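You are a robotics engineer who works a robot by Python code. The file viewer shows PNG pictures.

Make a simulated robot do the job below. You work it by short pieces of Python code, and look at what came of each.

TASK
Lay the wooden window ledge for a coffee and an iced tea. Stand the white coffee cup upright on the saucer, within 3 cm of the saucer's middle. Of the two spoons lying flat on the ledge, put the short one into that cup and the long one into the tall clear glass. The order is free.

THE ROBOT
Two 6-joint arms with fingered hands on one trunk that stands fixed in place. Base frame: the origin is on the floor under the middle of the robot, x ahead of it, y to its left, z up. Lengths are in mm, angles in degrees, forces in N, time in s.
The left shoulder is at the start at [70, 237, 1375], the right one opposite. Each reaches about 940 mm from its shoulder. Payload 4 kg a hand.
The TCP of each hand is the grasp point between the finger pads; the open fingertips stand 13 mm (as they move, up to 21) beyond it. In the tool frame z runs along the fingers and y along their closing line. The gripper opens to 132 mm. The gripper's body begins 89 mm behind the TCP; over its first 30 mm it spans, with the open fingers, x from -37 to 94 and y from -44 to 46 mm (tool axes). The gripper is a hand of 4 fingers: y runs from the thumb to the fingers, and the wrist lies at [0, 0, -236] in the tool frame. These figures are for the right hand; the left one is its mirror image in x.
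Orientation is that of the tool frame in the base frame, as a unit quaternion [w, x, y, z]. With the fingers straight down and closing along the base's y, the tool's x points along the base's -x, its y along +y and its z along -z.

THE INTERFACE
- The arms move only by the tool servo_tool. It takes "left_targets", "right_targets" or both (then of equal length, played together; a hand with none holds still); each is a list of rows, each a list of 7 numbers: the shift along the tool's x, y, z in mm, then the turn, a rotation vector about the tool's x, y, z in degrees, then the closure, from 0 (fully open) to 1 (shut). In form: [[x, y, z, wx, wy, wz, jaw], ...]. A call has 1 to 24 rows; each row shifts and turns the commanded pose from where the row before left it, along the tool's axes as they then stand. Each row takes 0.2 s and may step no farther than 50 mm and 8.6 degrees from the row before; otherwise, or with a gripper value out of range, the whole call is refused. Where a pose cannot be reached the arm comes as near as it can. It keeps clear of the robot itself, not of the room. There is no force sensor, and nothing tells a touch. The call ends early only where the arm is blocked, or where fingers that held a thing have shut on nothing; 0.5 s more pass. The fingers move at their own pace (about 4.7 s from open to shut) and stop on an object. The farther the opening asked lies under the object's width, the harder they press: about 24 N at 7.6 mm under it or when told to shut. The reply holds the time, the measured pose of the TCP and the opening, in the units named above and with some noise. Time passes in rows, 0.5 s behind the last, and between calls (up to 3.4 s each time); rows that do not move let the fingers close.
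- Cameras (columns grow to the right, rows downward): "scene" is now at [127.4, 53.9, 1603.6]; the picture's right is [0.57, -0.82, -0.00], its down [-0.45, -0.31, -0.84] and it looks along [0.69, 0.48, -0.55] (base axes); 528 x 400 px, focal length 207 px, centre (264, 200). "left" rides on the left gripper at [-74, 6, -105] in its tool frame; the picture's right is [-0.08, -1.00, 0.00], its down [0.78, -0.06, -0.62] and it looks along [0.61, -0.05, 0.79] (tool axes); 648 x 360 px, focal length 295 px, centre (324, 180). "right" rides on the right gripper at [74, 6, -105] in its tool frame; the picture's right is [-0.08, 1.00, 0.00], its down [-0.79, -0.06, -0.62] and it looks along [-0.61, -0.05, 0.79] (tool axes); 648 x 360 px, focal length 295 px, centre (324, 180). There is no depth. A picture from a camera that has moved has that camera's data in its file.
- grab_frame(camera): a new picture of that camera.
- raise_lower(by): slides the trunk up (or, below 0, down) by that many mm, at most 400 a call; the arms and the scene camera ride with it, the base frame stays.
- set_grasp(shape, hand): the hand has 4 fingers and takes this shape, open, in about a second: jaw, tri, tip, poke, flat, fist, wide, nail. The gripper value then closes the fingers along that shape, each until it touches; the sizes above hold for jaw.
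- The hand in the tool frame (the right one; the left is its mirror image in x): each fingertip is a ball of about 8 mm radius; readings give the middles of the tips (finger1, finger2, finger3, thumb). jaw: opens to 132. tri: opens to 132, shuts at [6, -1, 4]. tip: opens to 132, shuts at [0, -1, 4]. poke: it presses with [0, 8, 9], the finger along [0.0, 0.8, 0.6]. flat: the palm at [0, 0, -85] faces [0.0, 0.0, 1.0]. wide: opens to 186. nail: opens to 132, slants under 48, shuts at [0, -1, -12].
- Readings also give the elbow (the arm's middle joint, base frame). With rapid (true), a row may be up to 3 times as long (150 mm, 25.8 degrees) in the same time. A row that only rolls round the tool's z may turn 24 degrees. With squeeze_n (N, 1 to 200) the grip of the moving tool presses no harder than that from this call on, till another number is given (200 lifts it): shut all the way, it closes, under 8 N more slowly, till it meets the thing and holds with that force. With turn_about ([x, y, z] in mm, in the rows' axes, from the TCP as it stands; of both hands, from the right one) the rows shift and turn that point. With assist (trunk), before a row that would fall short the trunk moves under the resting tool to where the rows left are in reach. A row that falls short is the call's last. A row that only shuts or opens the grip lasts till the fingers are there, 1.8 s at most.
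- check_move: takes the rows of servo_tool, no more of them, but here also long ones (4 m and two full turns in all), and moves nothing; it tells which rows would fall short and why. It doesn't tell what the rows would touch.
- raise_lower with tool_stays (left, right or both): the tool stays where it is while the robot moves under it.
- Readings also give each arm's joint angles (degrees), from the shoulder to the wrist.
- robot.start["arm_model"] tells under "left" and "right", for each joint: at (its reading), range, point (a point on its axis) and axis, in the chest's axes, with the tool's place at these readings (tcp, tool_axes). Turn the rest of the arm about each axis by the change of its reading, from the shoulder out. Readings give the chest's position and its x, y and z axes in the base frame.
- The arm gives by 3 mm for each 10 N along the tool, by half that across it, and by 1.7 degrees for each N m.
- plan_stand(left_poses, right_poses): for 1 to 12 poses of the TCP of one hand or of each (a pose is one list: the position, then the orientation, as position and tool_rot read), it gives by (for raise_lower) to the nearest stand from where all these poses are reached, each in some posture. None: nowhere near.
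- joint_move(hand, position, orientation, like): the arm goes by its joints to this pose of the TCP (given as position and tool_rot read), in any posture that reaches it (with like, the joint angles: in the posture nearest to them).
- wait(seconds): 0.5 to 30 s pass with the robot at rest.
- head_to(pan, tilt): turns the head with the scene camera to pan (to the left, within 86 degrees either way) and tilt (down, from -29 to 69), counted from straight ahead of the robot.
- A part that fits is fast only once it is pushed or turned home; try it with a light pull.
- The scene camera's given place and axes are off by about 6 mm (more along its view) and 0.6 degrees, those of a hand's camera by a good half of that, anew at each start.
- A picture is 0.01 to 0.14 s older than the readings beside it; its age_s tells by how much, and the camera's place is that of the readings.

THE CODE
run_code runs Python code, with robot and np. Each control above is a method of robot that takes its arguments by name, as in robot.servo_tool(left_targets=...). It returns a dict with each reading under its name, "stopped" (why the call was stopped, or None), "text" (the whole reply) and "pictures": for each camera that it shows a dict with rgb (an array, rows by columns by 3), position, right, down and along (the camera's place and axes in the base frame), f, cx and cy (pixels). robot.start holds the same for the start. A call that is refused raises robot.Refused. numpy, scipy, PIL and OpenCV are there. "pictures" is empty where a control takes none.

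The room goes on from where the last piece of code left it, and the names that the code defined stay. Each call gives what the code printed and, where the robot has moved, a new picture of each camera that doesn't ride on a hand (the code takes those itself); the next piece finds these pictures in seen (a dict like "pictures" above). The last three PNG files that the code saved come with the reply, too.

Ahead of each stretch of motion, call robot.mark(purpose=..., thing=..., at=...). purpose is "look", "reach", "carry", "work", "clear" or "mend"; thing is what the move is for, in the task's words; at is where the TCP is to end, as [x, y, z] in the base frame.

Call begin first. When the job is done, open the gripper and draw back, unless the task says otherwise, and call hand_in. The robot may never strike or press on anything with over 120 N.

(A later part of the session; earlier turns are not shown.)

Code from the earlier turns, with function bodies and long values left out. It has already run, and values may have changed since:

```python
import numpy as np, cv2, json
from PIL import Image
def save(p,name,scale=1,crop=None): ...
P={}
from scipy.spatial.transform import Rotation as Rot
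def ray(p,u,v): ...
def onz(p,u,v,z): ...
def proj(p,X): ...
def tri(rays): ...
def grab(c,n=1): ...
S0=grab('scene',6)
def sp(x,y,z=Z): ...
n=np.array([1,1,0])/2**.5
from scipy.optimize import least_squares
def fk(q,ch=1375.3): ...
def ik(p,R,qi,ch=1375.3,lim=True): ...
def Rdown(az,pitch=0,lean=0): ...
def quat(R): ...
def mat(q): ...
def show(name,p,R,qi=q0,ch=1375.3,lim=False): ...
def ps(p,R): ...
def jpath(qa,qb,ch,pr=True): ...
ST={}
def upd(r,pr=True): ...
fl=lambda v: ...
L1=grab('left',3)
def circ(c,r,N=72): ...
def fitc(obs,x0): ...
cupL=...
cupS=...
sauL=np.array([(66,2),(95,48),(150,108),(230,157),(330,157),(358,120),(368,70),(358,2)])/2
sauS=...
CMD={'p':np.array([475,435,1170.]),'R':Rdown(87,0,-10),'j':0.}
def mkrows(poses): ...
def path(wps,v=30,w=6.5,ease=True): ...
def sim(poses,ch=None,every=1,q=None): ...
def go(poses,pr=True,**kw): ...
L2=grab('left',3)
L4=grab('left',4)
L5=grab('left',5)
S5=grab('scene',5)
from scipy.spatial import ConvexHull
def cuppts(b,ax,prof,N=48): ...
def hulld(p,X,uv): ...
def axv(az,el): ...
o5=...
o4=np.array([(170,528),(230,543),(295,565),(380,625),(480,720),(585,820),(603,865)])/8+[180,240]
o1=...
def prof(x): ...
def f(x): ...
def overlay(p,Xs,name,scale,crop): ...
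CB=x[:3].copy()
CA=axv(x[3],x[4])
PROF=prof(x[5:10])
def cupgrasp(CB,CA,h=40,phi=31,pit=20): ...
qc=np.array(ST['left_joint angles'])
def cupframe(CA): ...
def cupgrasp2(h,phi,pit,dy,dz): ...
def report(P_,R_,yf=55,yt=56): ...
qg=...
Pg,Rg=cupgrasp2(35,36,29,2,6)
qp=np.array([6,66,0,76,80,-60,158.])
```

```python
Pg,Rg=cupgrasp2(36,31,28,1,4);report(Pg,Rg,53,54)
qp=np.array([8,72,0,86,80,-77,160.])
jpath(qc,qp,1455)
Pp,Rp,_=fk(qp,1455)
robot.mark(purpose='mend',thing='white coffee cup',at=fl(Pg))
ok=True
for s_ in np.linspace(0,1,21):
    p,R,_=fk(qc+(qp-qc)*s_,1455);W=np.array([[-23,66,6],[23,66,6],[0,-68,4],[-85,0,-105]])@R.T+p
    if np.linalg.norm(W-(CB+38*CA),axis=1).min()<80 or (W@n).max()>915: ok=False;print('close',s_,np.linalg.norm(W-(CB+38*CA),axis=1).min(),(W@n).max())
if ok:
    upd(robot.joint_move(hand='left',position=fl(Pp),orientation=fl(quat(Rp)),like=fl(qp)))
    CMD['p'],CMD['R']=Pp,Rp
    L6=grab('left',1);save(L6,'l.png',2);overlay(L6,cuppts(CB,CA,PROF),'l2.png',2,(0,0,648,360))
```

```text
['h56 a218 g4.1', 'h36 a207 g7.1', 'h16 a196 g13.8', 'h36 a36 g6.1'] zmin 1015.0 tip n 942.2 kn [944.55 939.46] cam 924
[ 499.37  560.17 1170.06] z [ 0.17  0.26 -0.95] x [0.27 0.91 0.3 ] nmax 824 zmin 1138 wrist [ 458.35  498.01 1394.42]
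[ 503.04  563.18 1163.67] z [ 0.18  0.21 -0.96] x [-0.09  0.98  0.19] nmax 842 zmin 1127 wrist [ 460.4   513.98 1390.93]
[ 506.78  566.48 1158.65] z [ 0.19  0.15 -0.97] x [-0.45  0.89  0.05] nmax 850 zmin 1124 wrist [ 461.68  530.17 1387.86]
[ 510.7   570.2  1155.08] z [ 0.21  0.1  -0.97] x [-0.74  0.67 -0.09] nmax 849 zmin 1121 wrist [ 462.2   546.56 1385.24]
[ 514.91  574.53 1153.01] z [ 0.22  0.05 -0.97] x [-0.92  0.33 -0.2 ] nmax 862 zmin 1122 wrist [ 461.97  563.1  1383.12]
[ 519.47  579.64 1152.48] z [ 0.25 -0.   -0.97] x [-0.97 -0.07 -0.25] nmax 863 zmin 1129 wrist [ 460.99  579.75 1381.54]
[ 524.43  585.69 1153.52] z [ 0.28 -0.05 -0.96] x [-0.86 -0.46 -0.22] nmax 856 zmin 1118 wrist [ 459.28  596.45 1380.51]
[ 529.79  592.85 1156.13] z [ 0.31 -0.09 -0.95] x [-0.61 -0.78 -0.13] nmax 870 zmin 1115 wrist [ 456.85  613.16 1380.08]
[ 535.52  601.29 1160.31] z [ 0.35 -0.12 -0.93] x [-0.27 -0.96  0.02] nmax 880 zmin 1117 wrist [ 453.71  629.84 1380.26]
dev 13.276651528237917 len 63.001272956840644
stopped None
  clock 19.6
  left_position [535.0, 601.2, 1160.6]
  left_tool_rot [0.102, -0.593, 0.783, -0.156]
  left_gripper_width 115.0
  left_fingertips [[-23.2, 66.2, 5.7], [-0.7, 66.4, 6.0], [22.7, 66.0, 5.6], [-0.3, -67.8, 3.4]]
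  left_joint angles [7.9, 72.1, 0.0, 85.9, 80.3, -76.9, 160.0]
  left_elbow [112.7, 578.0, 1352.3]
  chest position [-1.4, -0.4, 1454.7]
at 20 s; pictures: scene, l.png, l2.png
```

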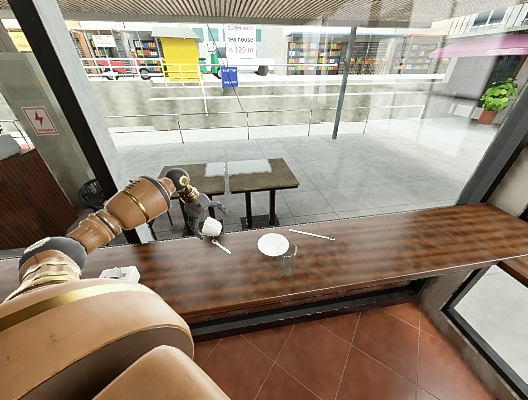

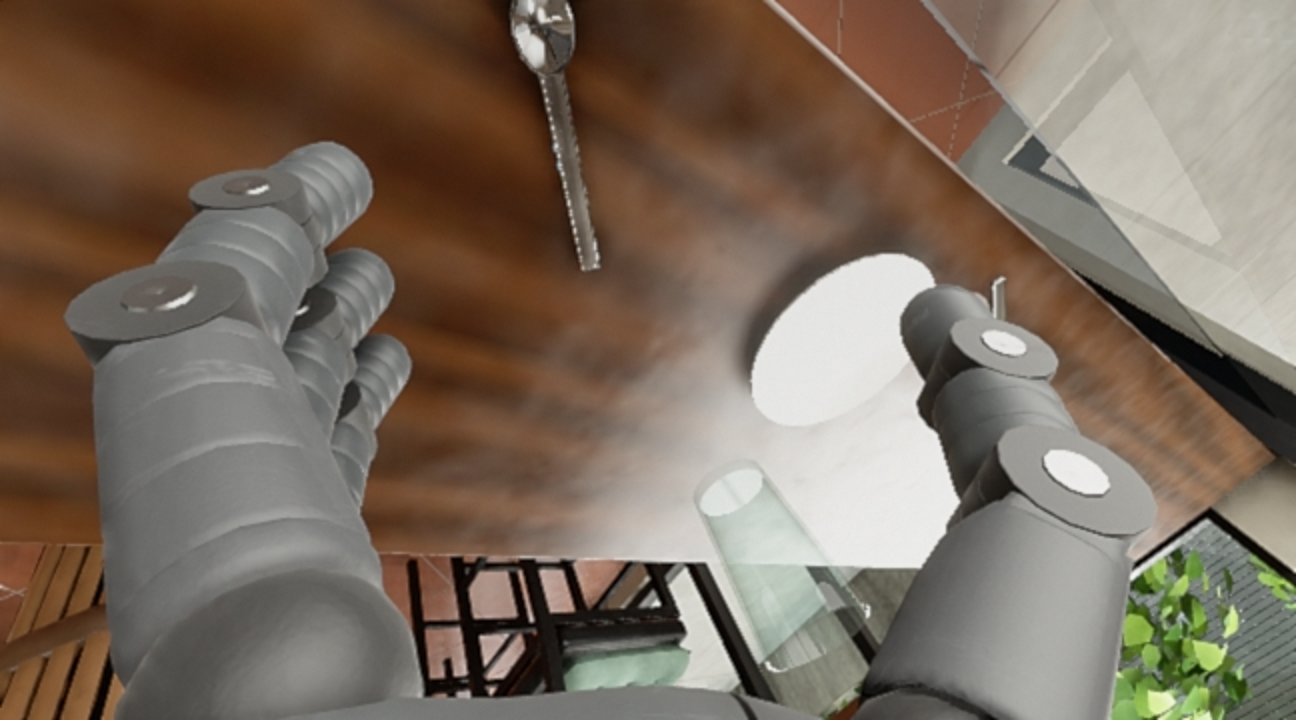

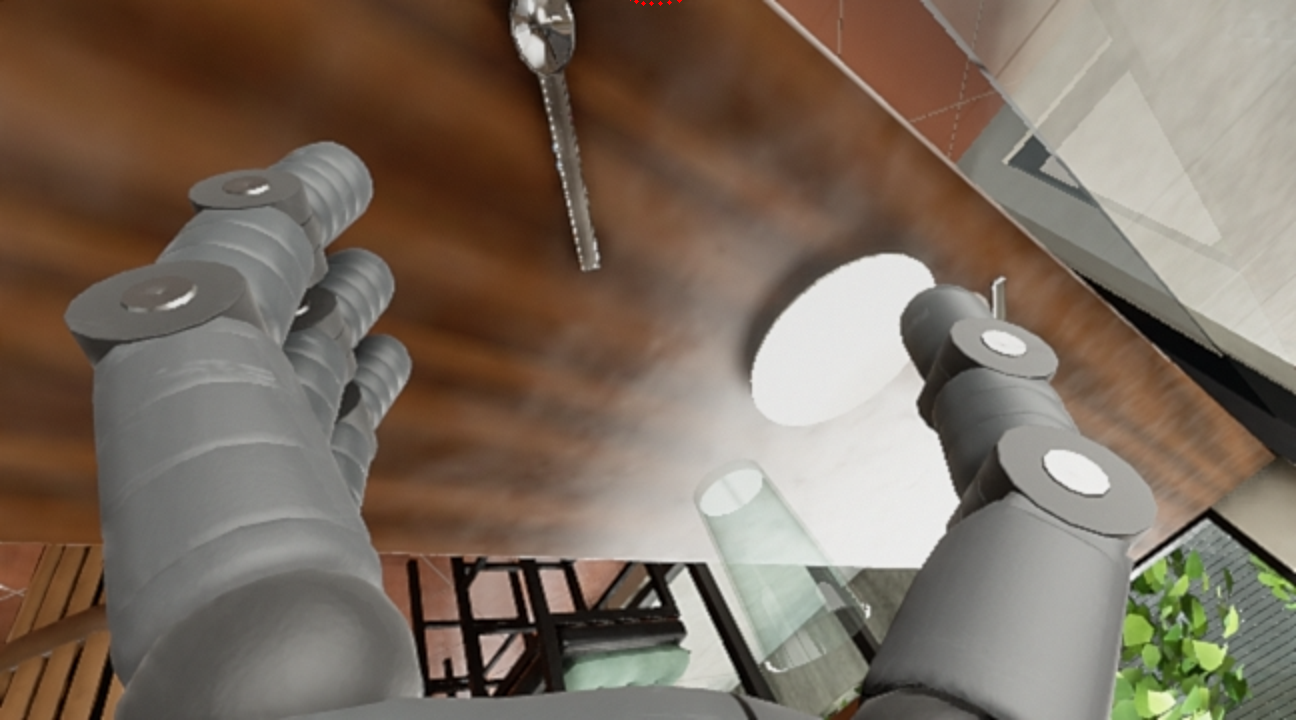

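```python
L6=grab('left',4);S6=grab('scene',4)
qp2=np.array([5,73,0,76,87,-65,166.])
Pp2,Rp2,_=fk(qp2,1455);print(Pp2,Rp2)
for y_ in (66,53):
    W=np.array([[-23,y_,6],[23,y_,6],[0,-y_-2,4],[-85,0,-105]])@Rp2.T+Pp2;print(np.linalg.norm(W-(CB+38*CA),axis=1),W@n)
ps_=path([(Pp2,Rp2,0.12)],v=16)
ps_[-1]=(ps_[-1][0],ps_[-1][1],0.32)
sim(ps_);t=robot.check_move(left_targets=mkrows(ps_))['text'];print(t)
if t.startswith('every'):
    r=go(ps_,squeeze_n=12)
    F=[grab('left',1) for _ in range(8)]
    Image.fromarray(np.vstack([np.hstack([F[2*i]['rgb'],F[2*i+1]['rgb']]) for i in range(4)]).astype(np.uint8)).save('seq.png')
```

```text
[ 548.19  658.49 1143.17] [[ 0.01 -0.88  0.48]
 [-0.99 -0.08 -0.12]
 [ 0.14 -0.47 -0.87]]
[110.35 123.44 122.96 208.86] [826.19 794.25 900.15 885.99]
[103.71 117.54 115.73 208.86] [834.96 803.02 891.37 885.99]
0 [ 537.11  608.44 1158.17] [  7.  73.   0.  85.  81. -75. 161.] e0.0 el [ 114.  578. 1352.] wr [ 451.  638. 1377.] 
1 [ 540.28  622.74 1153.88] [  6.  73.   0.  82.  83. -72. 162.] e0.0 el [ 112.  580. 1355.] wr [ 447.  653. 1369.] 
2 [ 543.44  637.04 1149.6 ] [  5.  73.   0.  80.  85. -69. 164.] e0.0 el [ 110.  580. 1356.] wr [ 442.  667. 1361.] 
3 [ 546.61  651.34 1145.31] [  5.  73.   0.  77.  86. -66. 165.] e0.0 el [ 110.  580. 1355.] wr [ 438.  681. 1353.] 
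4 [ 548.19  658.49 1143.17] [  5.  73.   0.  76.  87. -65. 166.] e0.0 el [ 110.  579. 1354.] wr [ 435.  687. 1349.] 
every row is in reach
left fingertips at the last pose, as now bent (base frame): [[493.0, 676.0, 1104.0], [493.0, 653.0, 1107.0], [493.0, 630.0, 1111.0], [609.0, 663.0, 1172.0]]
stopped None
  clock 21.1
  left_position [549.3, 658.5, 1143.1]
  left_tool_rot [-0.124, 0.7, -0.668, 0.221]
  left_gripper_width 103.8
  left_fingertips [[-22.9, 59.3, 6.0], [-0.3, 58.9, 5.1], [23.4, 56.9, 6.4], [0.0, -58.6, 4.7]]
  left_joint angles [5.7, 72.6, 0.0, 75.7, 86.5, -65.7, 166.0]
  left_elbow [113.9, 578.2, 1352.6]
  chest position [-0.6, 1.0, 1455.6]
 err [ 1.11  0.01 -0.07] [-0.11 -0.07 -0.13]
at 21 s; pictures: scene, seq.png
```

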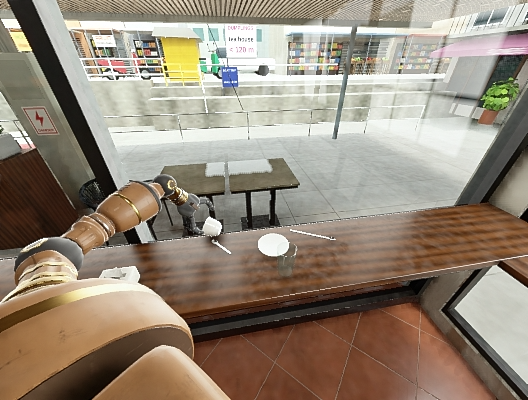

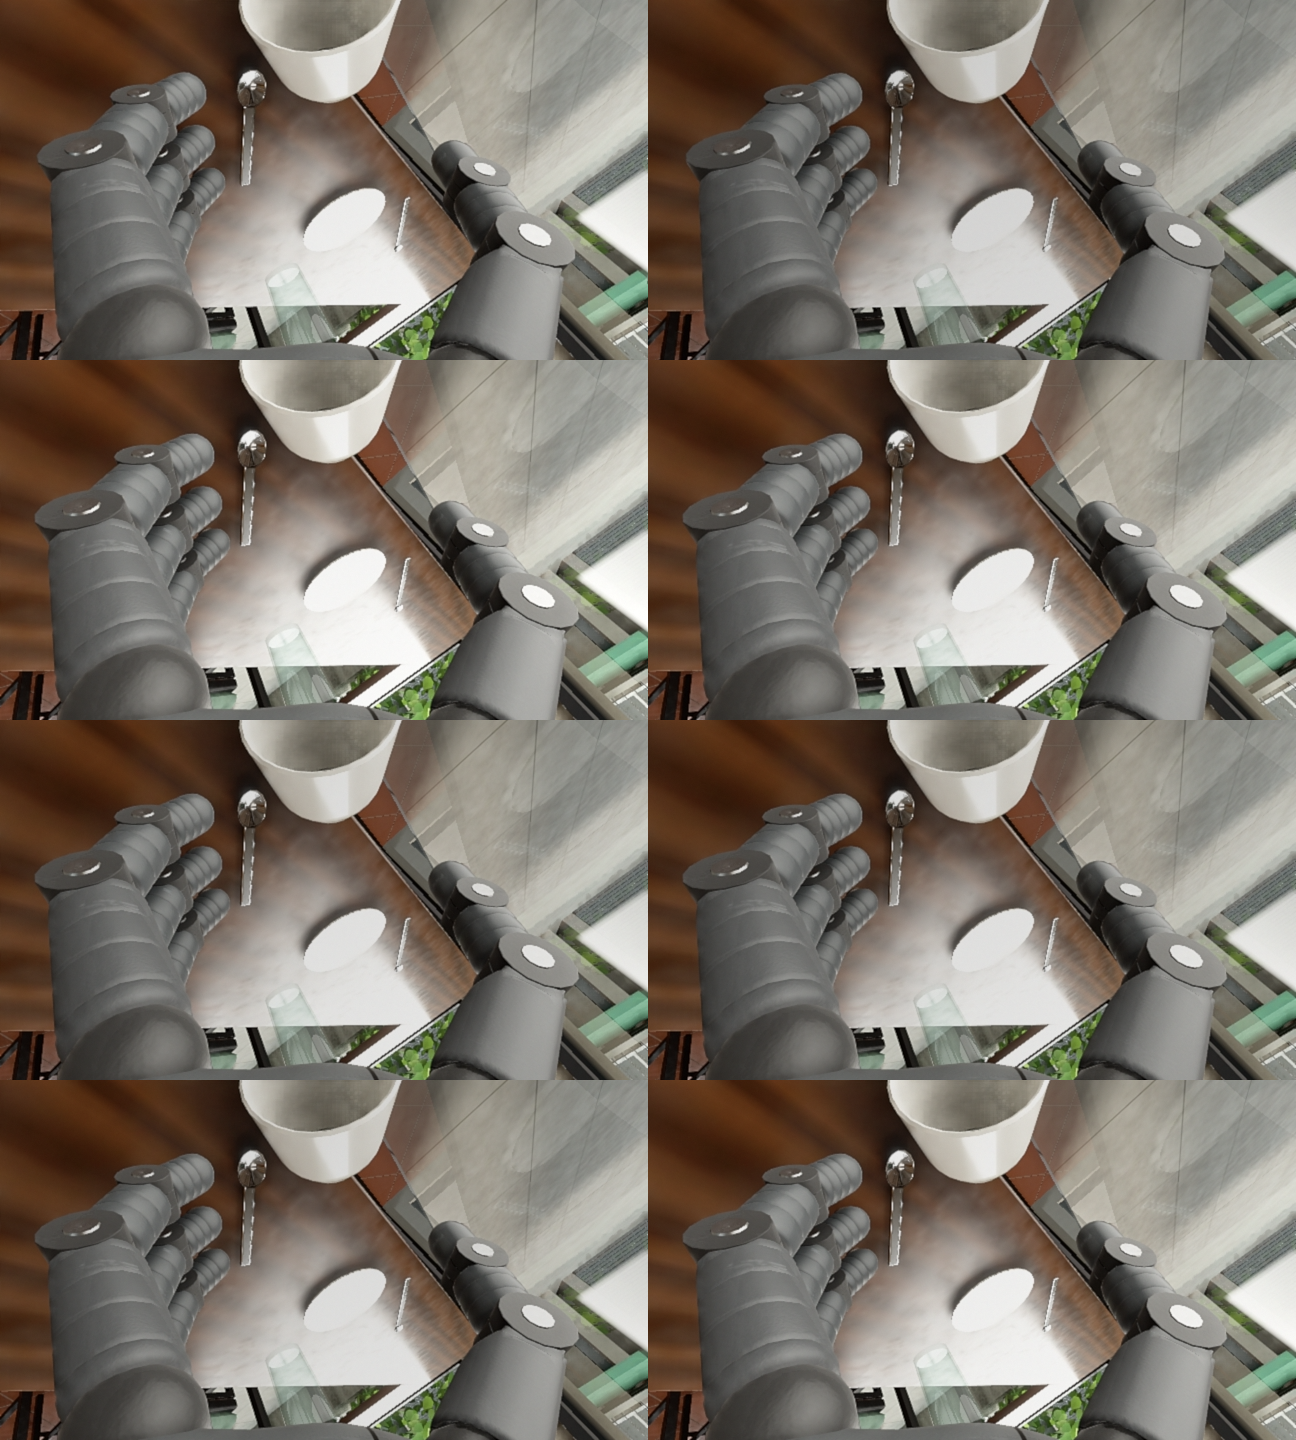

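```python
L7=grab('left',4);S7=grab('scene',4)
save(L7,'l.png',6,(225,0,415,125));overlay(L7,cuppts(CB,CA,PROF),'l2.png',2,(0,0,648,360))
overlay(S7,cuppts(CB,CA,PROF),'s.png',14,(185,205,245,260))
print('back edge L6',[round(onz(L6,u/2,v/2,1012)@n,1) for u,v in [(772,2),(960,170),(1170,355)]])
print('short end',tri([ray(L6,590/2,268/2),ray(L4,432/2,403/2)]),'bowl',tri([ray(L6,543/2,30/2),ray(L4,467/2,587/2),ray(L5,609/2,176/2)]))
```

```text
back edge L6 [np.float64(891.9), np.float64(893.4), np.float64(899.4)]
short end (array([ 546.17,  522.16, 1015.36]), [np.float64(1.482847776552866), np.float64(1.4828477765530645)]) bowl (array([ 553.58,  627.43, 1020.43]), [np.float64(1.6820725005433916), np.float64(1.0363481341646168), np.float64(0.6754053977779307)])
at 21 s; pictures: l.png, l2.png, s.png
```

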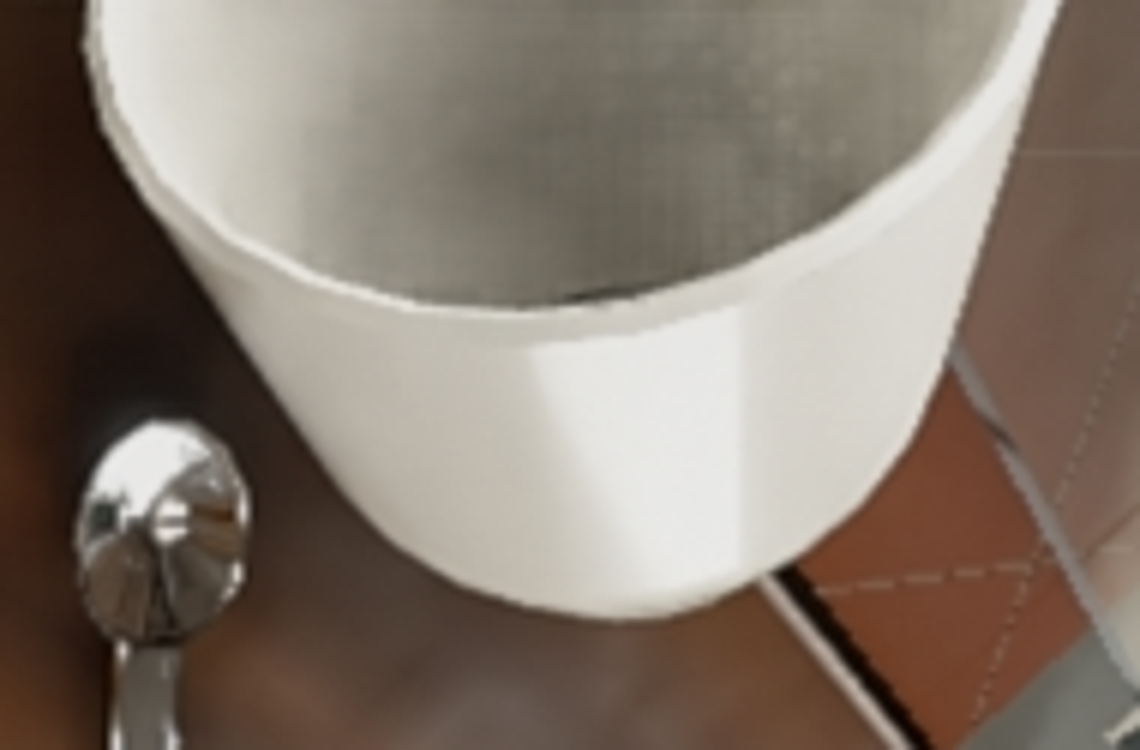

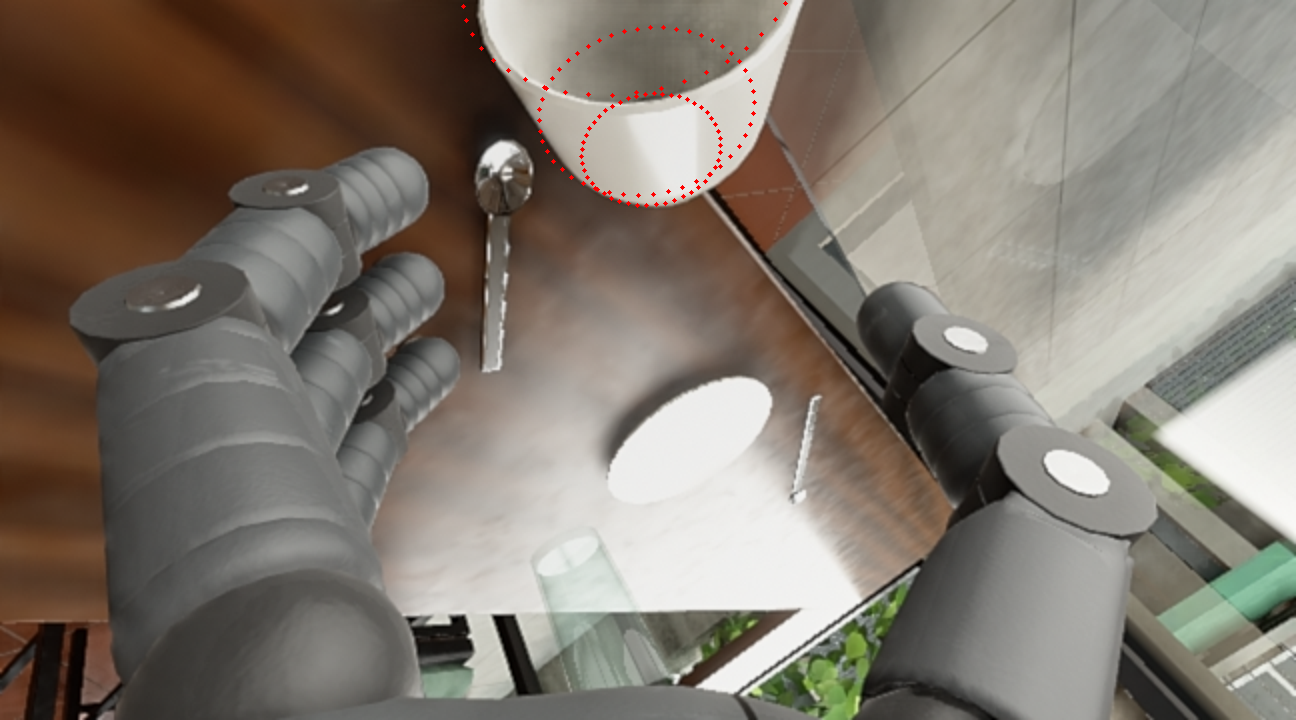

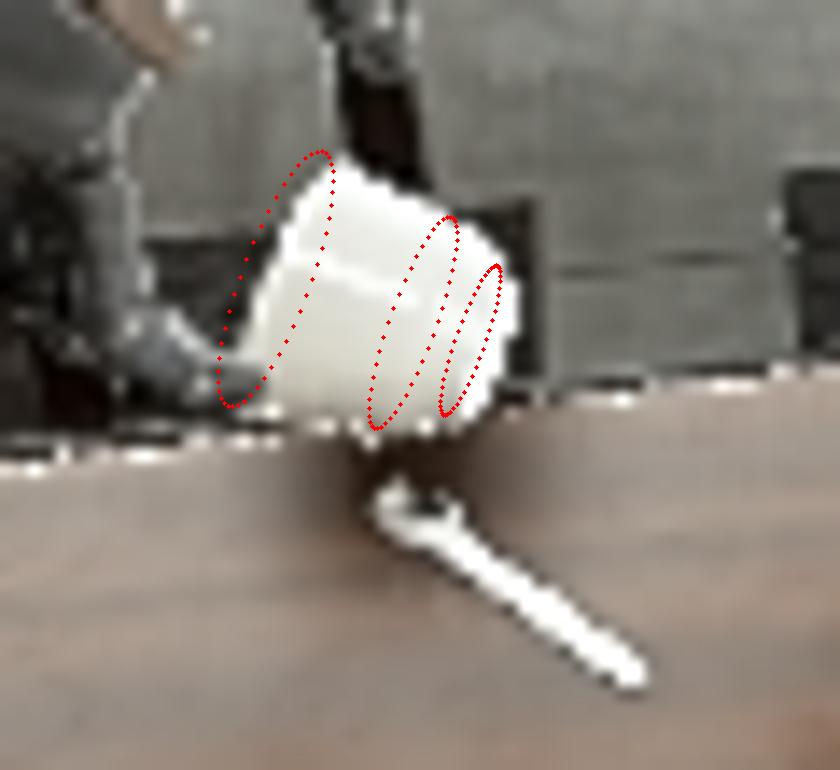

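```python
def cal(p,c):
    M=np.c_[p['right'],p['down'],p['along']];M2=M@Rot.from_rotvec(np.radians(c[3:6])).as_matrix()
    q=dict(p);q['position']=p['position']+M@c[:3];q['right'],q['down'],q['along']=M2.T;return q
h2=lambda *a:np.array(a,float)/2
V={'L0':P['left'],'L1':L1,'L2':L2,'L4':L4,'L5':L5,'L6':L6,'L7':L7,'S0':S0,'S5':S5,'S7':S7}
PTS={'se0':([548,525,1015],{'L1':(260+118/6,877/6),'L2':h2(426,409)}),
 'sb0':([523,628,1020],{'L1':(260+260/6,1330/6),'L2':(220+189/4,60+934/4),'S0':(195+197/16,220+190/16)}),
 'se':([546,522,1015],{'L4':h2(432,402),'L6':h2(590,269),'L7':h2(491,371),'S5':(190+822/20,210+878/20)}),
 'sb':([553,627,1020],{'L4':(180+432/8,240+432/8),'L5':h2(609,176),'L6':h2(543,29),'L7':(225+163/6,532/6),'S5':(190+500/20,210+630/20)}),
 'le':([826,390,1015],{'L6':h2(1000,278),'L7':h2(816,397),'S0':(250+572/14,208+122/14)}),
 'lt':([885,185,1020],{'L7':h2(796,504),'S0':(250+1245/14,208+248/14)})}
BACK={'L1':h2((2,62),(400,372),(700,608)),'L4':h2((2,452),(575,688)),'L5':h2((100,2),(530,217),(835,372),(1290,597)),'L6':h2((772,2),(960,170)),'S0':np.array([(0,212),(1070,92)])/6+[180,190]}
FRONT={'L0':h2((380,397),(838,16)),'L1':h2((1046,2),(1290,470)),'L6':h2((5,542),(400,556),(700,563)),'L7':h2((420,615),(780,609)),'S0':np.array([(400,585),(1075,477)])/6+[180,190]}
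def blob(p,seed,tol):
    g=p['rgb'].mean(2).astype(np.float32);g=cv2.resize(g,None,fx=4,fy=4,interpolation=cv2.INTER_LINEAR)
    m=(g>g[int(seed[1]*4),int(seed[0]*4)]-tol).astype(np.uint8);k,lab=cv2.connectedComponents(m)
    c=cv2.findContours((lab==lab[int(seed[1]*4),int(seed[0]*4)]).astype(np.uint8),cv2.RETR_EXTERNAL,cv2.CHAIN_APPROX_NONE)[0][0][:,0]
    return (c+.5)/4
SAU={'L1':sauL,'S0':sauS,'L6':h2((751,385),(765,335),(810,285),(860,258),(895,253),(930,272),(770,418),(805,426),(860,405),(900,372)),
     'L7':h2((608,478),(630,430),(680,392),(735,377),(770,395),(762,437),(710,482),(645,503))}
o7=np.array([(85,45),(103,135),(160,225),(250,360),(340,490),(450,580),(620,620),(760,578),(865,500),(915,435),(965,300),(1020,120),(1058,10)])/6+[225,0]
o7r=np.array([(230,270),(380,325),(530,344),(650,333),(745,303),(870,230)])/6+[225,0]
oS7=np.array([(345,158),(410,192),(470,230),(518,290),(505,370),(470,422),(285,240),(255,310)])/14+[185,205]
CUPO={'L5':o5,'L4':o4,'L7':o7,'S7':oS7}
names=list(PTS)
def unpack(x):
    return dict(cl=x[:6],cs=x[6:12],cb=x[12:15],ca=axv(x[15],x[16]),prof=prof(x[17:22]),c1=x[22:24],Z=x[24],ang=x[25],nb=x[26],nf=x[27],sau=x[28:32],pts=dict(zip(names,x[32:].reshape(-1,3))))
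def lined(p,ang,nv,z,uv):
    nn=axv(ang,0);t_=np.array([nn[1],-nn[0],0]);A=nn*nv+[0,0,z]-p['position'];N=np.cross(A,t_);N/=np.linalg.norm(N)
    return np.array([ray(p,u,v)[1]@N*p['f'] for u,v in uv])
def fb(x):
    U=unpack(x);C={k:cal(p,U['cl'] if k[0]=='L' else U['cs']) for k,p in V.items()};o=[]
    for k in names:
        for vn,uv in PTS[k][1].items(): o.append(proj(C[vn],U['pts'][k])-uv)
    for vn,uv in BACK.items(): o.append(lined(C[vn],U['ang'],U['nb'],U['Z']-1,uv))
    for vn,uv in FRONT.items(): o.append(.5*lined(C[vn],U['ang'],U['nf'],U['Z']-1,uv))
    Xs=circ(U['sau'][:3],U['sau'][3])
    for vn,uv in SAU.items(): o.append(.6*hulld(C[vn],Xs,uv))
    X=cuppts(U['cb'],U['ca'],U['prof']);X1=cuppts(np.r_[U['c1'],U['Z']],np.array([0,0,1.]),U['prof'])
    for vn,uv in CUPO.items(): o.append(.7*hulld(C[vn],X,uv))
    o+=[.5*hulld(C['L7'],X[-48:],o7r),.7*hulld(C['L1'],X1,o1),.4*hulld(C['S0'],X1[-48:],cupS),.5*hulld(C['L1'],X1[-48:],cupL)]
    o+=[U['cl']/[2.5,2.5,3.5,.3,.3,.3]*.7,U['cs']/[5,5,8,.5,.5,.5]*.7]
    return np.concatenate(o)
x0=np.r_[np.zeros(12),CB,113.9,13.6,25.8,20,36.5,68,44.2,471,465,1012,45,891,527,693,398,1019,71,np.ravel([PTS[k][0] for k in names])]
s=least_squares(fb,x0,loss='soft_l1',diff_step=None);xb=s.x;U=unpack(xb);print(np.abs(s.fun).mean(),np.abs(s.fun).max())
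for k,v in U.items(): print(k,v if k!='prof' else np.array(v))
print('sd',np.sqrt(np.diag(np.linalg.inv(s.jac.T@s.jac)))[:32]*.7)
X=cuppts(U['cb'],U['ca'],U['prof']);print('nmax',(X@n).max(),'zmin',X[:,2].min(),xb[15:17])
Lc=cal(L7,U['cl']);overlay(Lc,X,'l.png',2,(0,0,648,360))
L6c=cal(L6,U['cl']);tips=np.array([[-23.2,66.2,5.7],[-0.7,66.4,6.0],[22.7,66.0,5.6],[-0.3,-67.8,3.4]])
def toolof(p):
    M=np.c_[p['right'],p['down'],p['along']];R=M@MC.T;return p['position']-R@PC,R
Rs=mat(robot.start['left_tool_rot']);MC=Rs.T@np.c_[P['left']['right'],P['left']['down'],P['left']['along']];PC=np.array([-74.2,5.6,-105.3])
def balls(p,Cs,r=8):
    o=[]
    for c in Cs:
        d=c-p['position'];o.append(cuppts(c,d,[(0,r)],24))
    return np.concatenate(o)
p_,R_=toolof(L6);overlay(L6c,balls(L6c,tips@R_.T+p_),'l2.png',2,(0,0,648,360))
```

```text
0.28430530535525766 1.8307149005558017
cl [-0.31  4.47 -2.86  0.04 -0.22  0.18]
cs [-0.4  -2.53 -4.53  0.3  -0.2   0.26]
cb [ 605.26  643.36 1048.41]
ca [-0.41  0.87  0.27]
prof [[ 0.   24.69]
 [19.36 36.04]
 [67.94 43.7 ]]
c1 [471.39 465.85]
Z 1019.5006384053714
ang 44.591404347929476
nb 890.0076269364032
nf 529.8809259704582
sau [ 687.97  398.88 1030.     69.57]
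pts {'se0': array([ 548.35,  525.6 , 1020.51]), 'sb0': array([ 524.35,  629.66, 1024.54]), 'se': array([ 544.48,  521.13, 1022.44]), 'sb': array([ 552.77,  626.9 , 1026.62]), 'le': array([ 818.69,  391.84, 1021.99]), 'lt': array([ 878.48,  187.14, 1026.24])}
sd [0.82 2.15 1.42 0.16 0.14 0.14 4.1  4.35 5.45 0.28 0.27 0.25 1.07 0.7
 2.75 0.69 0.65 0.86 1.78 0.56 0.88 0.27 0.9  0.74 2.95 0.23 1.18 1.02
 1.57 1.2  2.99 0.59]
nmax 946.4478723179636 zmin 1018.9091859448176 [115.12  15.53]
at 21 s; pictures: l.png, l2.png
```

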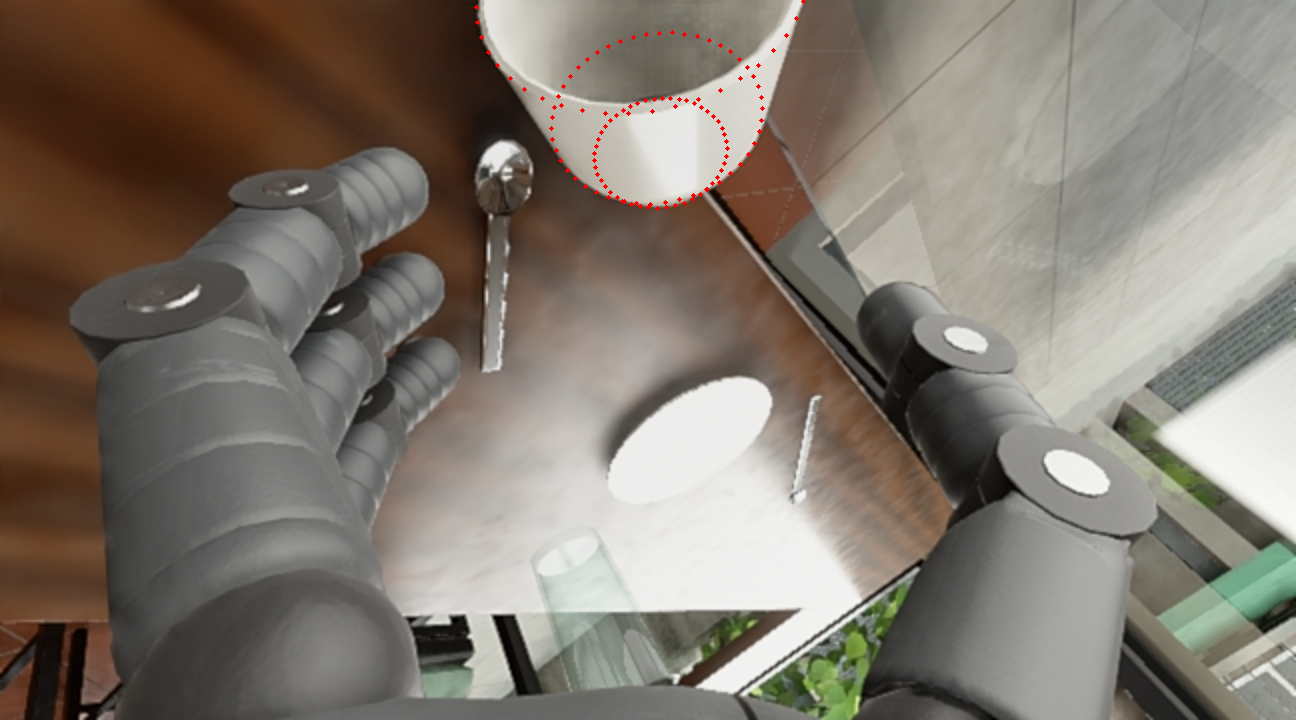

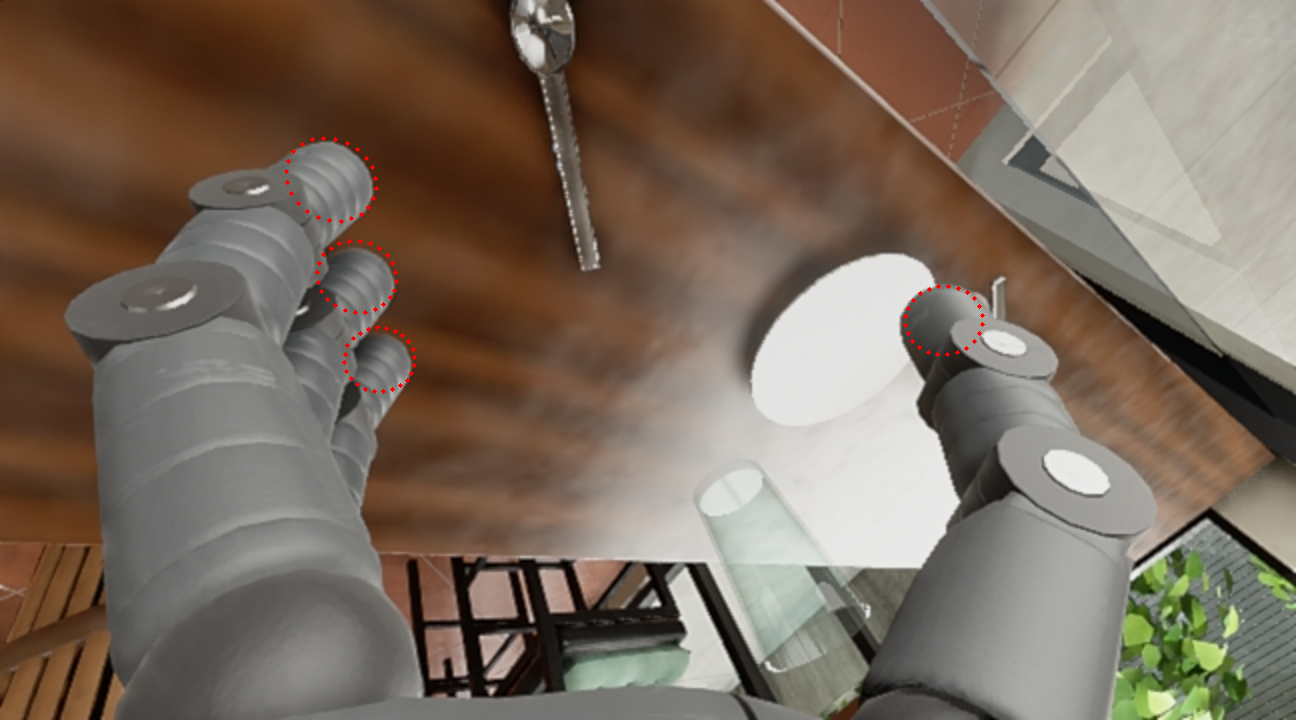

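```python
TIPS=tips@R_.T+p_;TIPUV=h2((329,184),(355,284),(377,366),(941,319))
def fb2(x): return np.r_[fb(x),.5*(proj(cal(L6,x[:6]),TIPS)-TIPUV).ravel()]
s=least_squares(fb2,xb,loss='soft_l1');xb=s.x;U=unpack(xb)
for k,v in U.items(): print(k,v if k!='prof' else np.array(v))
CB,CA,PROF,Z=U['cb'].copy(),U['ca'].copy(),U['prof'],U['Z']
CL,CS=U['cl'].copy(),U['cs'].copy()
print('pane',(cuppts(CB,CA,PROF)@n).max())
Pg,Rg=cupgrasp2(36,32,29,1,4);report(Pg,Rg,53,54);print(Pg)
def fgap(P_,R_,yf=53,yt=54):
    # smallest gap of the finger chains to the cup's outer hull
    H=ConvexHull(cuppts(CB,CA,PROF)).equations;o=[]
    for x_,ch_ in [(-23,1),(0,1),(23,1),(0,-1)]:
        K=np.array([[x_,yf,5],[x_,yf+7,-11],[x_,63,-46]]) if ch_>0 else np.array([[0,-yt,4],[0,-yt-3,-11],[0,-62,-47]])
        Q=np.concatenate([np.linspace(K[0],K[1],4),np.linspace(K[1],K[2],6)])@R_.T+P_;rr=np.r_[8,8.5,9.5,10.4,10.4,10,10,10,11,11.5]
        o.append(((Q@H[:,:3].T+H[:,3]).max(1)-rr).min())
    return np.array(o)
for b in [60,45,30,15,0]: print(b,fgap(Pg-b*Rg[:,2],Rg))
ps_=path([(Pg-50*Rg[:,2],Rg,0.32)],v=12,w=3)
sim(ps_);print([fgap(p,R).min().round(1) for p,R,j in ps_]);t=robot.check_move(left_targets=mkrows(ps_+[(Pg,Rg,.32)]))['text'];print(t)
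if t.startswith('every') and min(fgap(p,R).min() for p,R,j in ps_)>8:
    r=go(ps_)
    L8=grab('left',2);overlay(cal(L8,CL),cuppts(CB,CA,PROF),'l.png',2,(0,0,648,360))
```

```text
cl [ 0.23  3.44 -2.33 -0.05 -0.37  0.27]
cs [-0.24 -2.2  -4.74  0.27 -0.18  0.35]
cb [ 605.51  643.46 1047.63]
ca [-0.4   0.87  0.27]
prof [[ 0.   24.8 ]
 [19.15 36.  ]
 [67.75 43.73]]
c1 [471.51 465.76]
Z 1018.7875347472051
ang 44.40752898946928
nb 890.196197929932
nf 529.9196737157257
sau [ 688.02  398.36 1029.09   69.63]
pts {'se0': array([ 549.11,  526.41, 1018.36]), 'sb0': array([ 524.94,  630.3 , 1023.31]), 'se': array([ 544.65,  521.  , 1021.34]), 'sb': array([ 553.2 ,  626.99, 1025.74]), 'le': array([ 818.4 ,  391.08, 1021.08]), 'lt': array([ 877.56,  186.13, 1025.42])}
pane 946.9671809479372
['h56 a220 g4.6', 'h36 a208 g7.5', 'h16 a196 g14.0', 'h36 a37 g6.5'] zmin 1021.3 tip n 940.1 kn [942.12 936.33] cam 920
[ 585.95  673.27 1064.26]
60 [15.79 26.46 37.79 26.31]
45 [ 9.36 18.82 29.31 18.51]
30 [ 4.99 12.59 21.85 12.11]
15 [ 3.15  8.69 16.05  7.94]
0 [ 4.45  7.34 12.38  6.36]
0 [ 549.58  660.65 1138.58] [  5.  72.   0.  76.  86. -64. 167.] e0.0 el [ 110.  578. 1351.] wr [ 435.  688. 1344.] 
1 [ 552.35  664.96 1129.41] [  5.  71.   0.  75.  85. -62. 169.] e0.0 el [ 110.  576. 1344.] wr [ 434.  688. 1333.] 
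2 [ 555.13  669.27 1120.24] [  5.  70.   0.  75.  83. -61. 171.] e0.0 el [ 110.  574. 1338.] wr [ 434.  688. 1322.] 
3 [ 557.9   673.59 1111.07] [  5.  69.   0.  74.  82. -59. 172.] e0.0 el [ 111.  571. 1330.] wr [ 433.  688. 1311.] BAD
4 [ 559.28  675.74 1106.48] [  5.  68.   0.  74.  81. -58. 173.] e0.0 el [ 112.  570. 1327.] wr [ 433.  687. 1306.] BAD
[np.float64(29.9), np.float64(23.4), np.float64(17.9), np.float64(13.2), np.float64(11.3)]
every row is in reach
left fingertips at the last pose, as now bent (base frame): [[539.0, 683.0, 1028.0], [543.0, 661.0, 1032.0], [548.0, 639.0, 1036.0], [635.0, 686.0, 1090.0]]
stopped None
  clock 22.9
  left_position [559.7, 677.2, 1105.1]
  left_tool_rot [-0.153, 0.747, -0.604, 0.234]
  left_gripper_width 89.0
  left_fingertips [[-22.6, 52.4, 4.3], [0.1, 52.3, 5.3], [23.0, 51.6, 4.7], [-0.2, -53.7, 4.3]]
  left_joint angles [5.6, 67.8, 0.0, 72.9, 80.5, -59.1, 172.3]
  left_elbow [112.3, 570.4, 1326.8]
  chest position [-0.8, 0.1, 1456.1]
 err [ 0.42  1.46 -1.38] [-0.01  0.26  0.11]
at 23 s; pictures: scene, l.png
```

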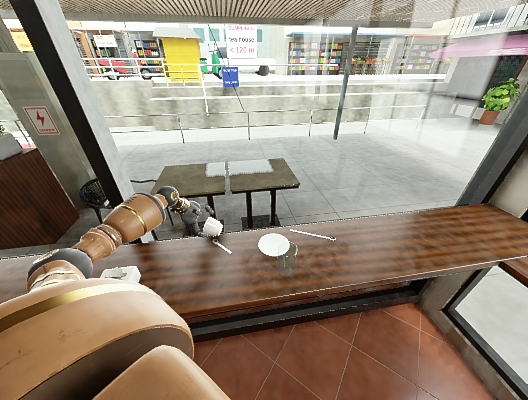

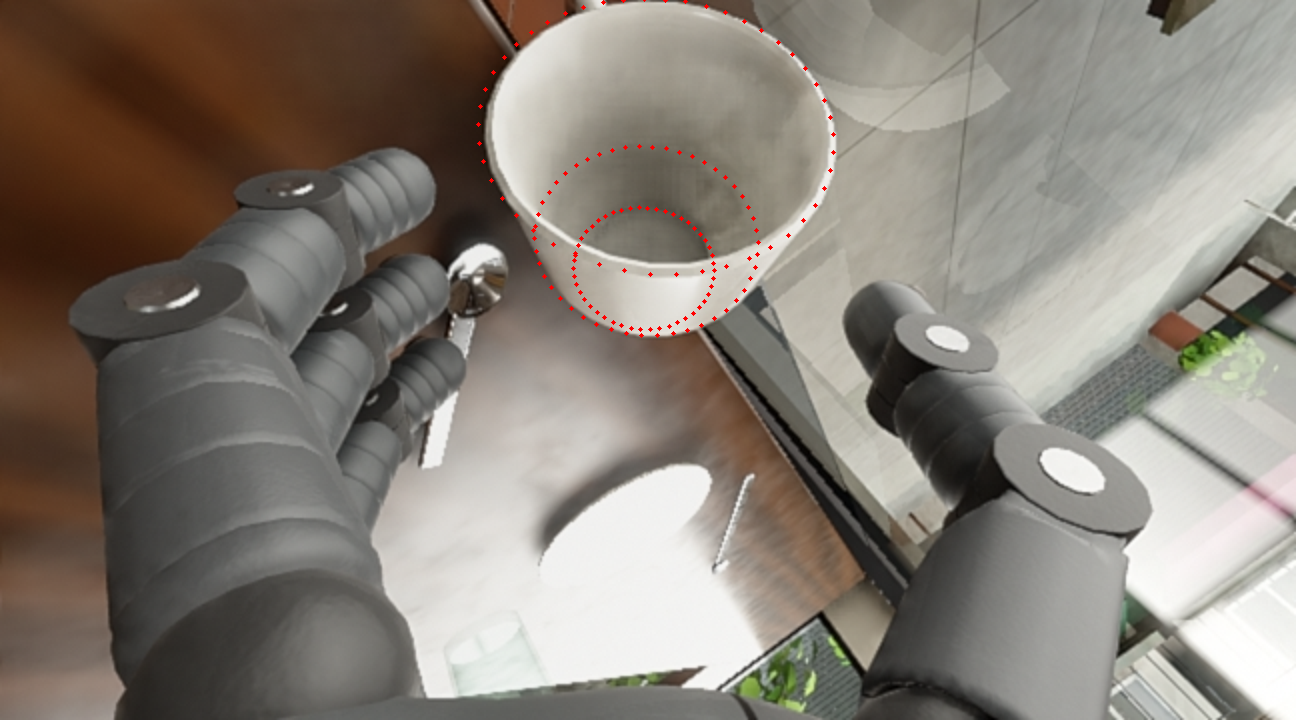

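```python
r=go(path([(Pg-20*Rg[:,2],Rg,0.32)],v=8))
L9=grab('left',1);overlay(cal(L9,CL),cuppts(CB,CA,PROF),'l.png',2,(0,0,648,360))
```

```text
stopped None
  clock 24.6
  left_position [575.8, 673.1, 1081.4]
  left_tool_rot [-0.153, 0.747, -0.604, 0.233]
  left_gripper_width 89.0
  left_fingertips [[-22.6, 52.4, 4.3], [0.1, 52.3, 5.3], [23.0, 51.6, 4.7], [-0.2, -53.7, 4.3]]
  left_joint angles [11.2, 61.4, 0.0, 68.7, 74.0, -61.3, 169.7]
  left_elbow [132.4, 550.8, 1292.2]
  chest position [0.7, 0.3, 1455.2]
 err [ 0.52 -1.16  0.25] [-0.08  0.18  0.13]
at 25 s; pictures: scene, l.png
```

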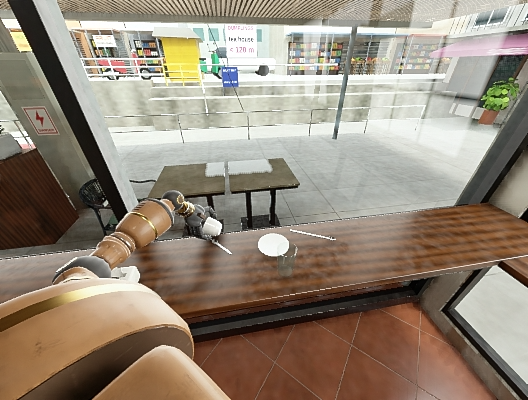

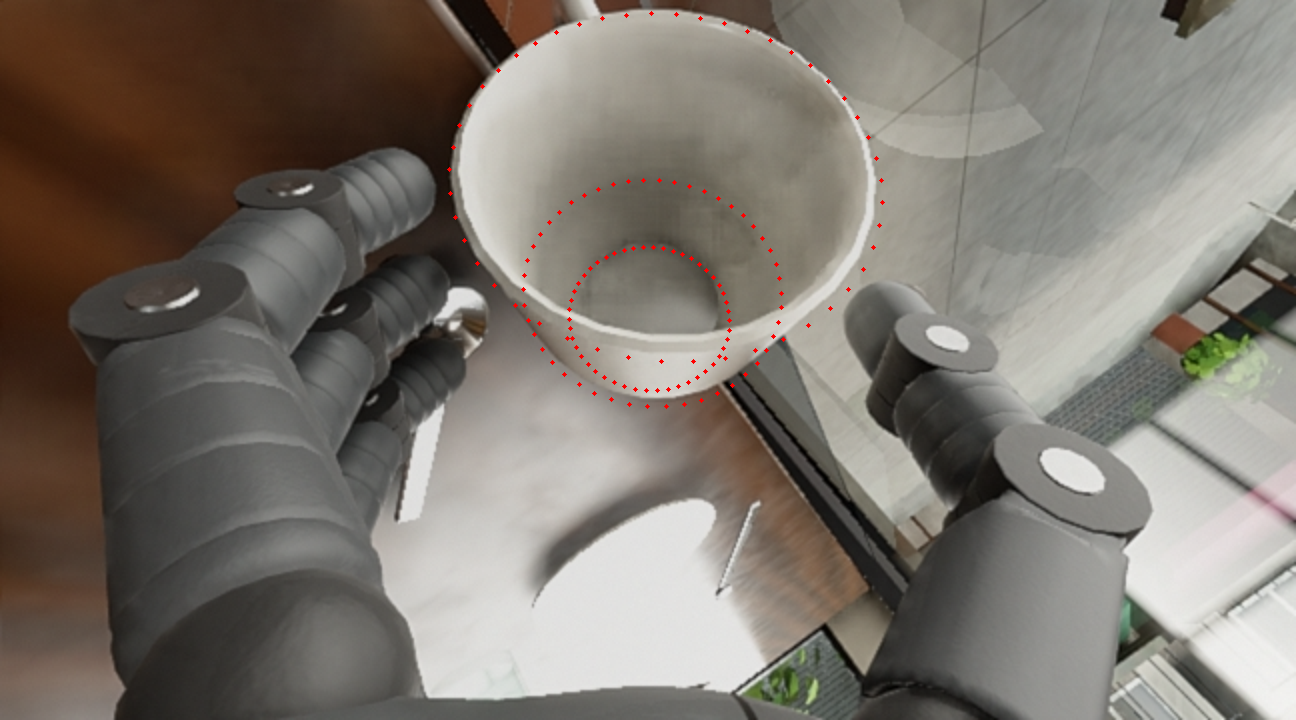

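```python
r=go(path([(Pg+1*Rg[:,2],Rg,0.32)],v=7))
L10=grab('left',1);overlay(cal(L10,CL),cuppts(CB,CA,PROF),'l.png',2,(0,0,648,360))
```

```text
stopped None
  clock 25.9
  left_position [587.9, 672.9, 1064.0]
  left_tool_rot [-0.154, 0.748, -0.602, 0.232]
  left_gripper_width 88.9
  left_fingertips [[-23.8, 51.7, 4.7], [0.1, 52.3, 5.3], [23.0, 51.6, 4.7], [-0.2, -53.7, 4.3]]
  left_joint angles [15.2, 57.4, 0.0, 64.7, 69.9, -62.2, 167.5]
  left_elbow [150.2, 539.4, 1277.0]
  chest position [0.0, -0.9, 1455.4]
 err [ 1.42 -0.32  0.59] [-0.02 -0.04 -0.07]
at 26 s; pictures: scene, l.png
```

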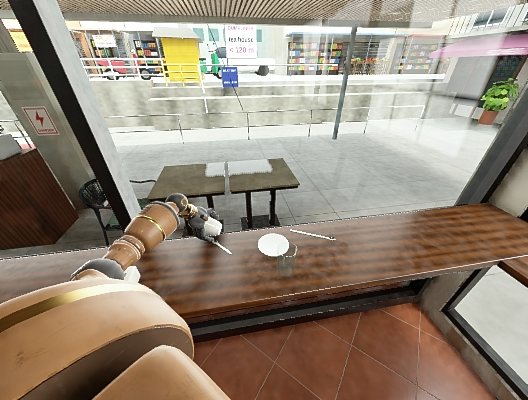

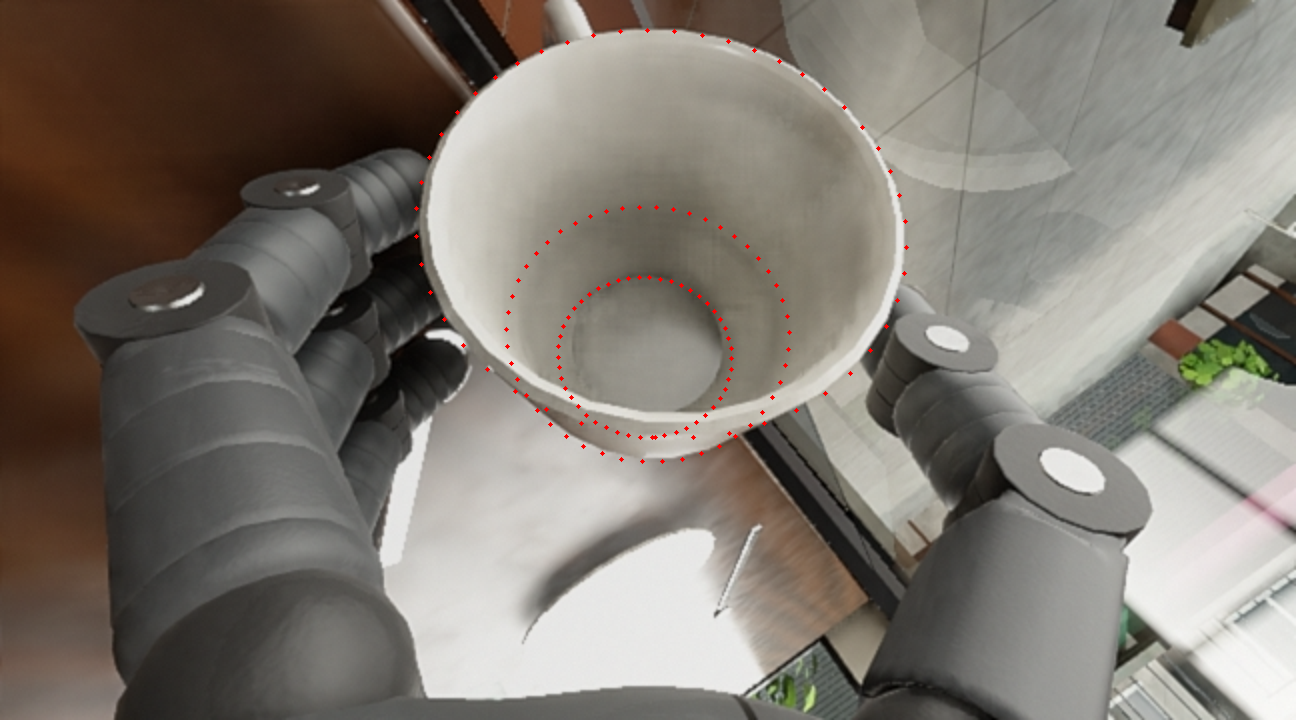

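```python
p=CMD['p']+[-0.5,0,1.5]
r=go([(p,Rg,0.32),(p,Rg,1.0)],squeeze_n=12)
L11=grab('left',1);overlay(cal(L11,CL),cuppts(CB,CA,PROF),'l.png',2,(0,0,648,360))
print(r['text'])
```

```text
stopped None
  clock 28.8
  left_position [584.7, 674.8, 1063.8]
  left_tool_rot [-0.154, 0.749, -0.601, 0.232]
  left_gripper_width 68.9
  left_fingertips [[-22.4, 45.2, 4.8], [-0.2, 41.5, 5.0], [23.2, 35.4, 4.9], [-0.3, -46.0, 3.1]]
  left_joint angles [14.9, 57.6, 0.0, 65.0, 70.2, -62.1, 167.8]
  left_elbow [147.4, 539.9, 1277.5]
  chest position [0.5, -0.1, 1455.1]
 err [-1.28  1.58 -1.11] [-0.01 -0.08 -0.22]
clock: 28.8
left_position: [584.7, 674.8, 1063.8]
left_tool_rot: [-0.154, 0.749, -0.601, 0.232]
left_gripper_width: 68.9
left_shape: jaw
left_fingertips: [[-22.4, 45.2, 4.8], [-0.2, 41.5, 5.0], [23.2, 35.4, 4.9], [-0.3, -46.0, 3.1]]
left_joint angles: [14.9, 57.6, 0.0, 65.0, 70.2, -62.1, 167.8]
left_elbow: [147.4, 539.9, 1277.5]
right_position: [435.6, -368.4, 1376.4]
right_tool_rot: [0.0, -0.001, 1.0, 0.0]
right_gripper_width: 131.9
right_shape: jaw
right_fingertips: [[23.3, 74.6, 4.7], [0.2, 73.5, 5.1], [-22.9, 74.2, 5.9], [-0.1, -73.8, 4.0]]
right_joint angles: [-5.0, 144.8, 0.0, 117.1, -40.0, 63.4, 107.1]
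right_elbow: [127.2, -445.0, 1742.0]
left joints allow a turn about the tool's z of: [340.0, 0.0]
trunk travel left (down, up): [-938.0, 2.0]
chest position: [0.5, -0.1, 1455.1]
chest axes: [[1.0, 0.0017, -0.0006], [-0.0017, 1.0, -0.0001], [0.0006, 0.0001, 1.0]]
head pan, tilt: [35.0, 33.2]
at 29 s; pictures: scene, l.png
```

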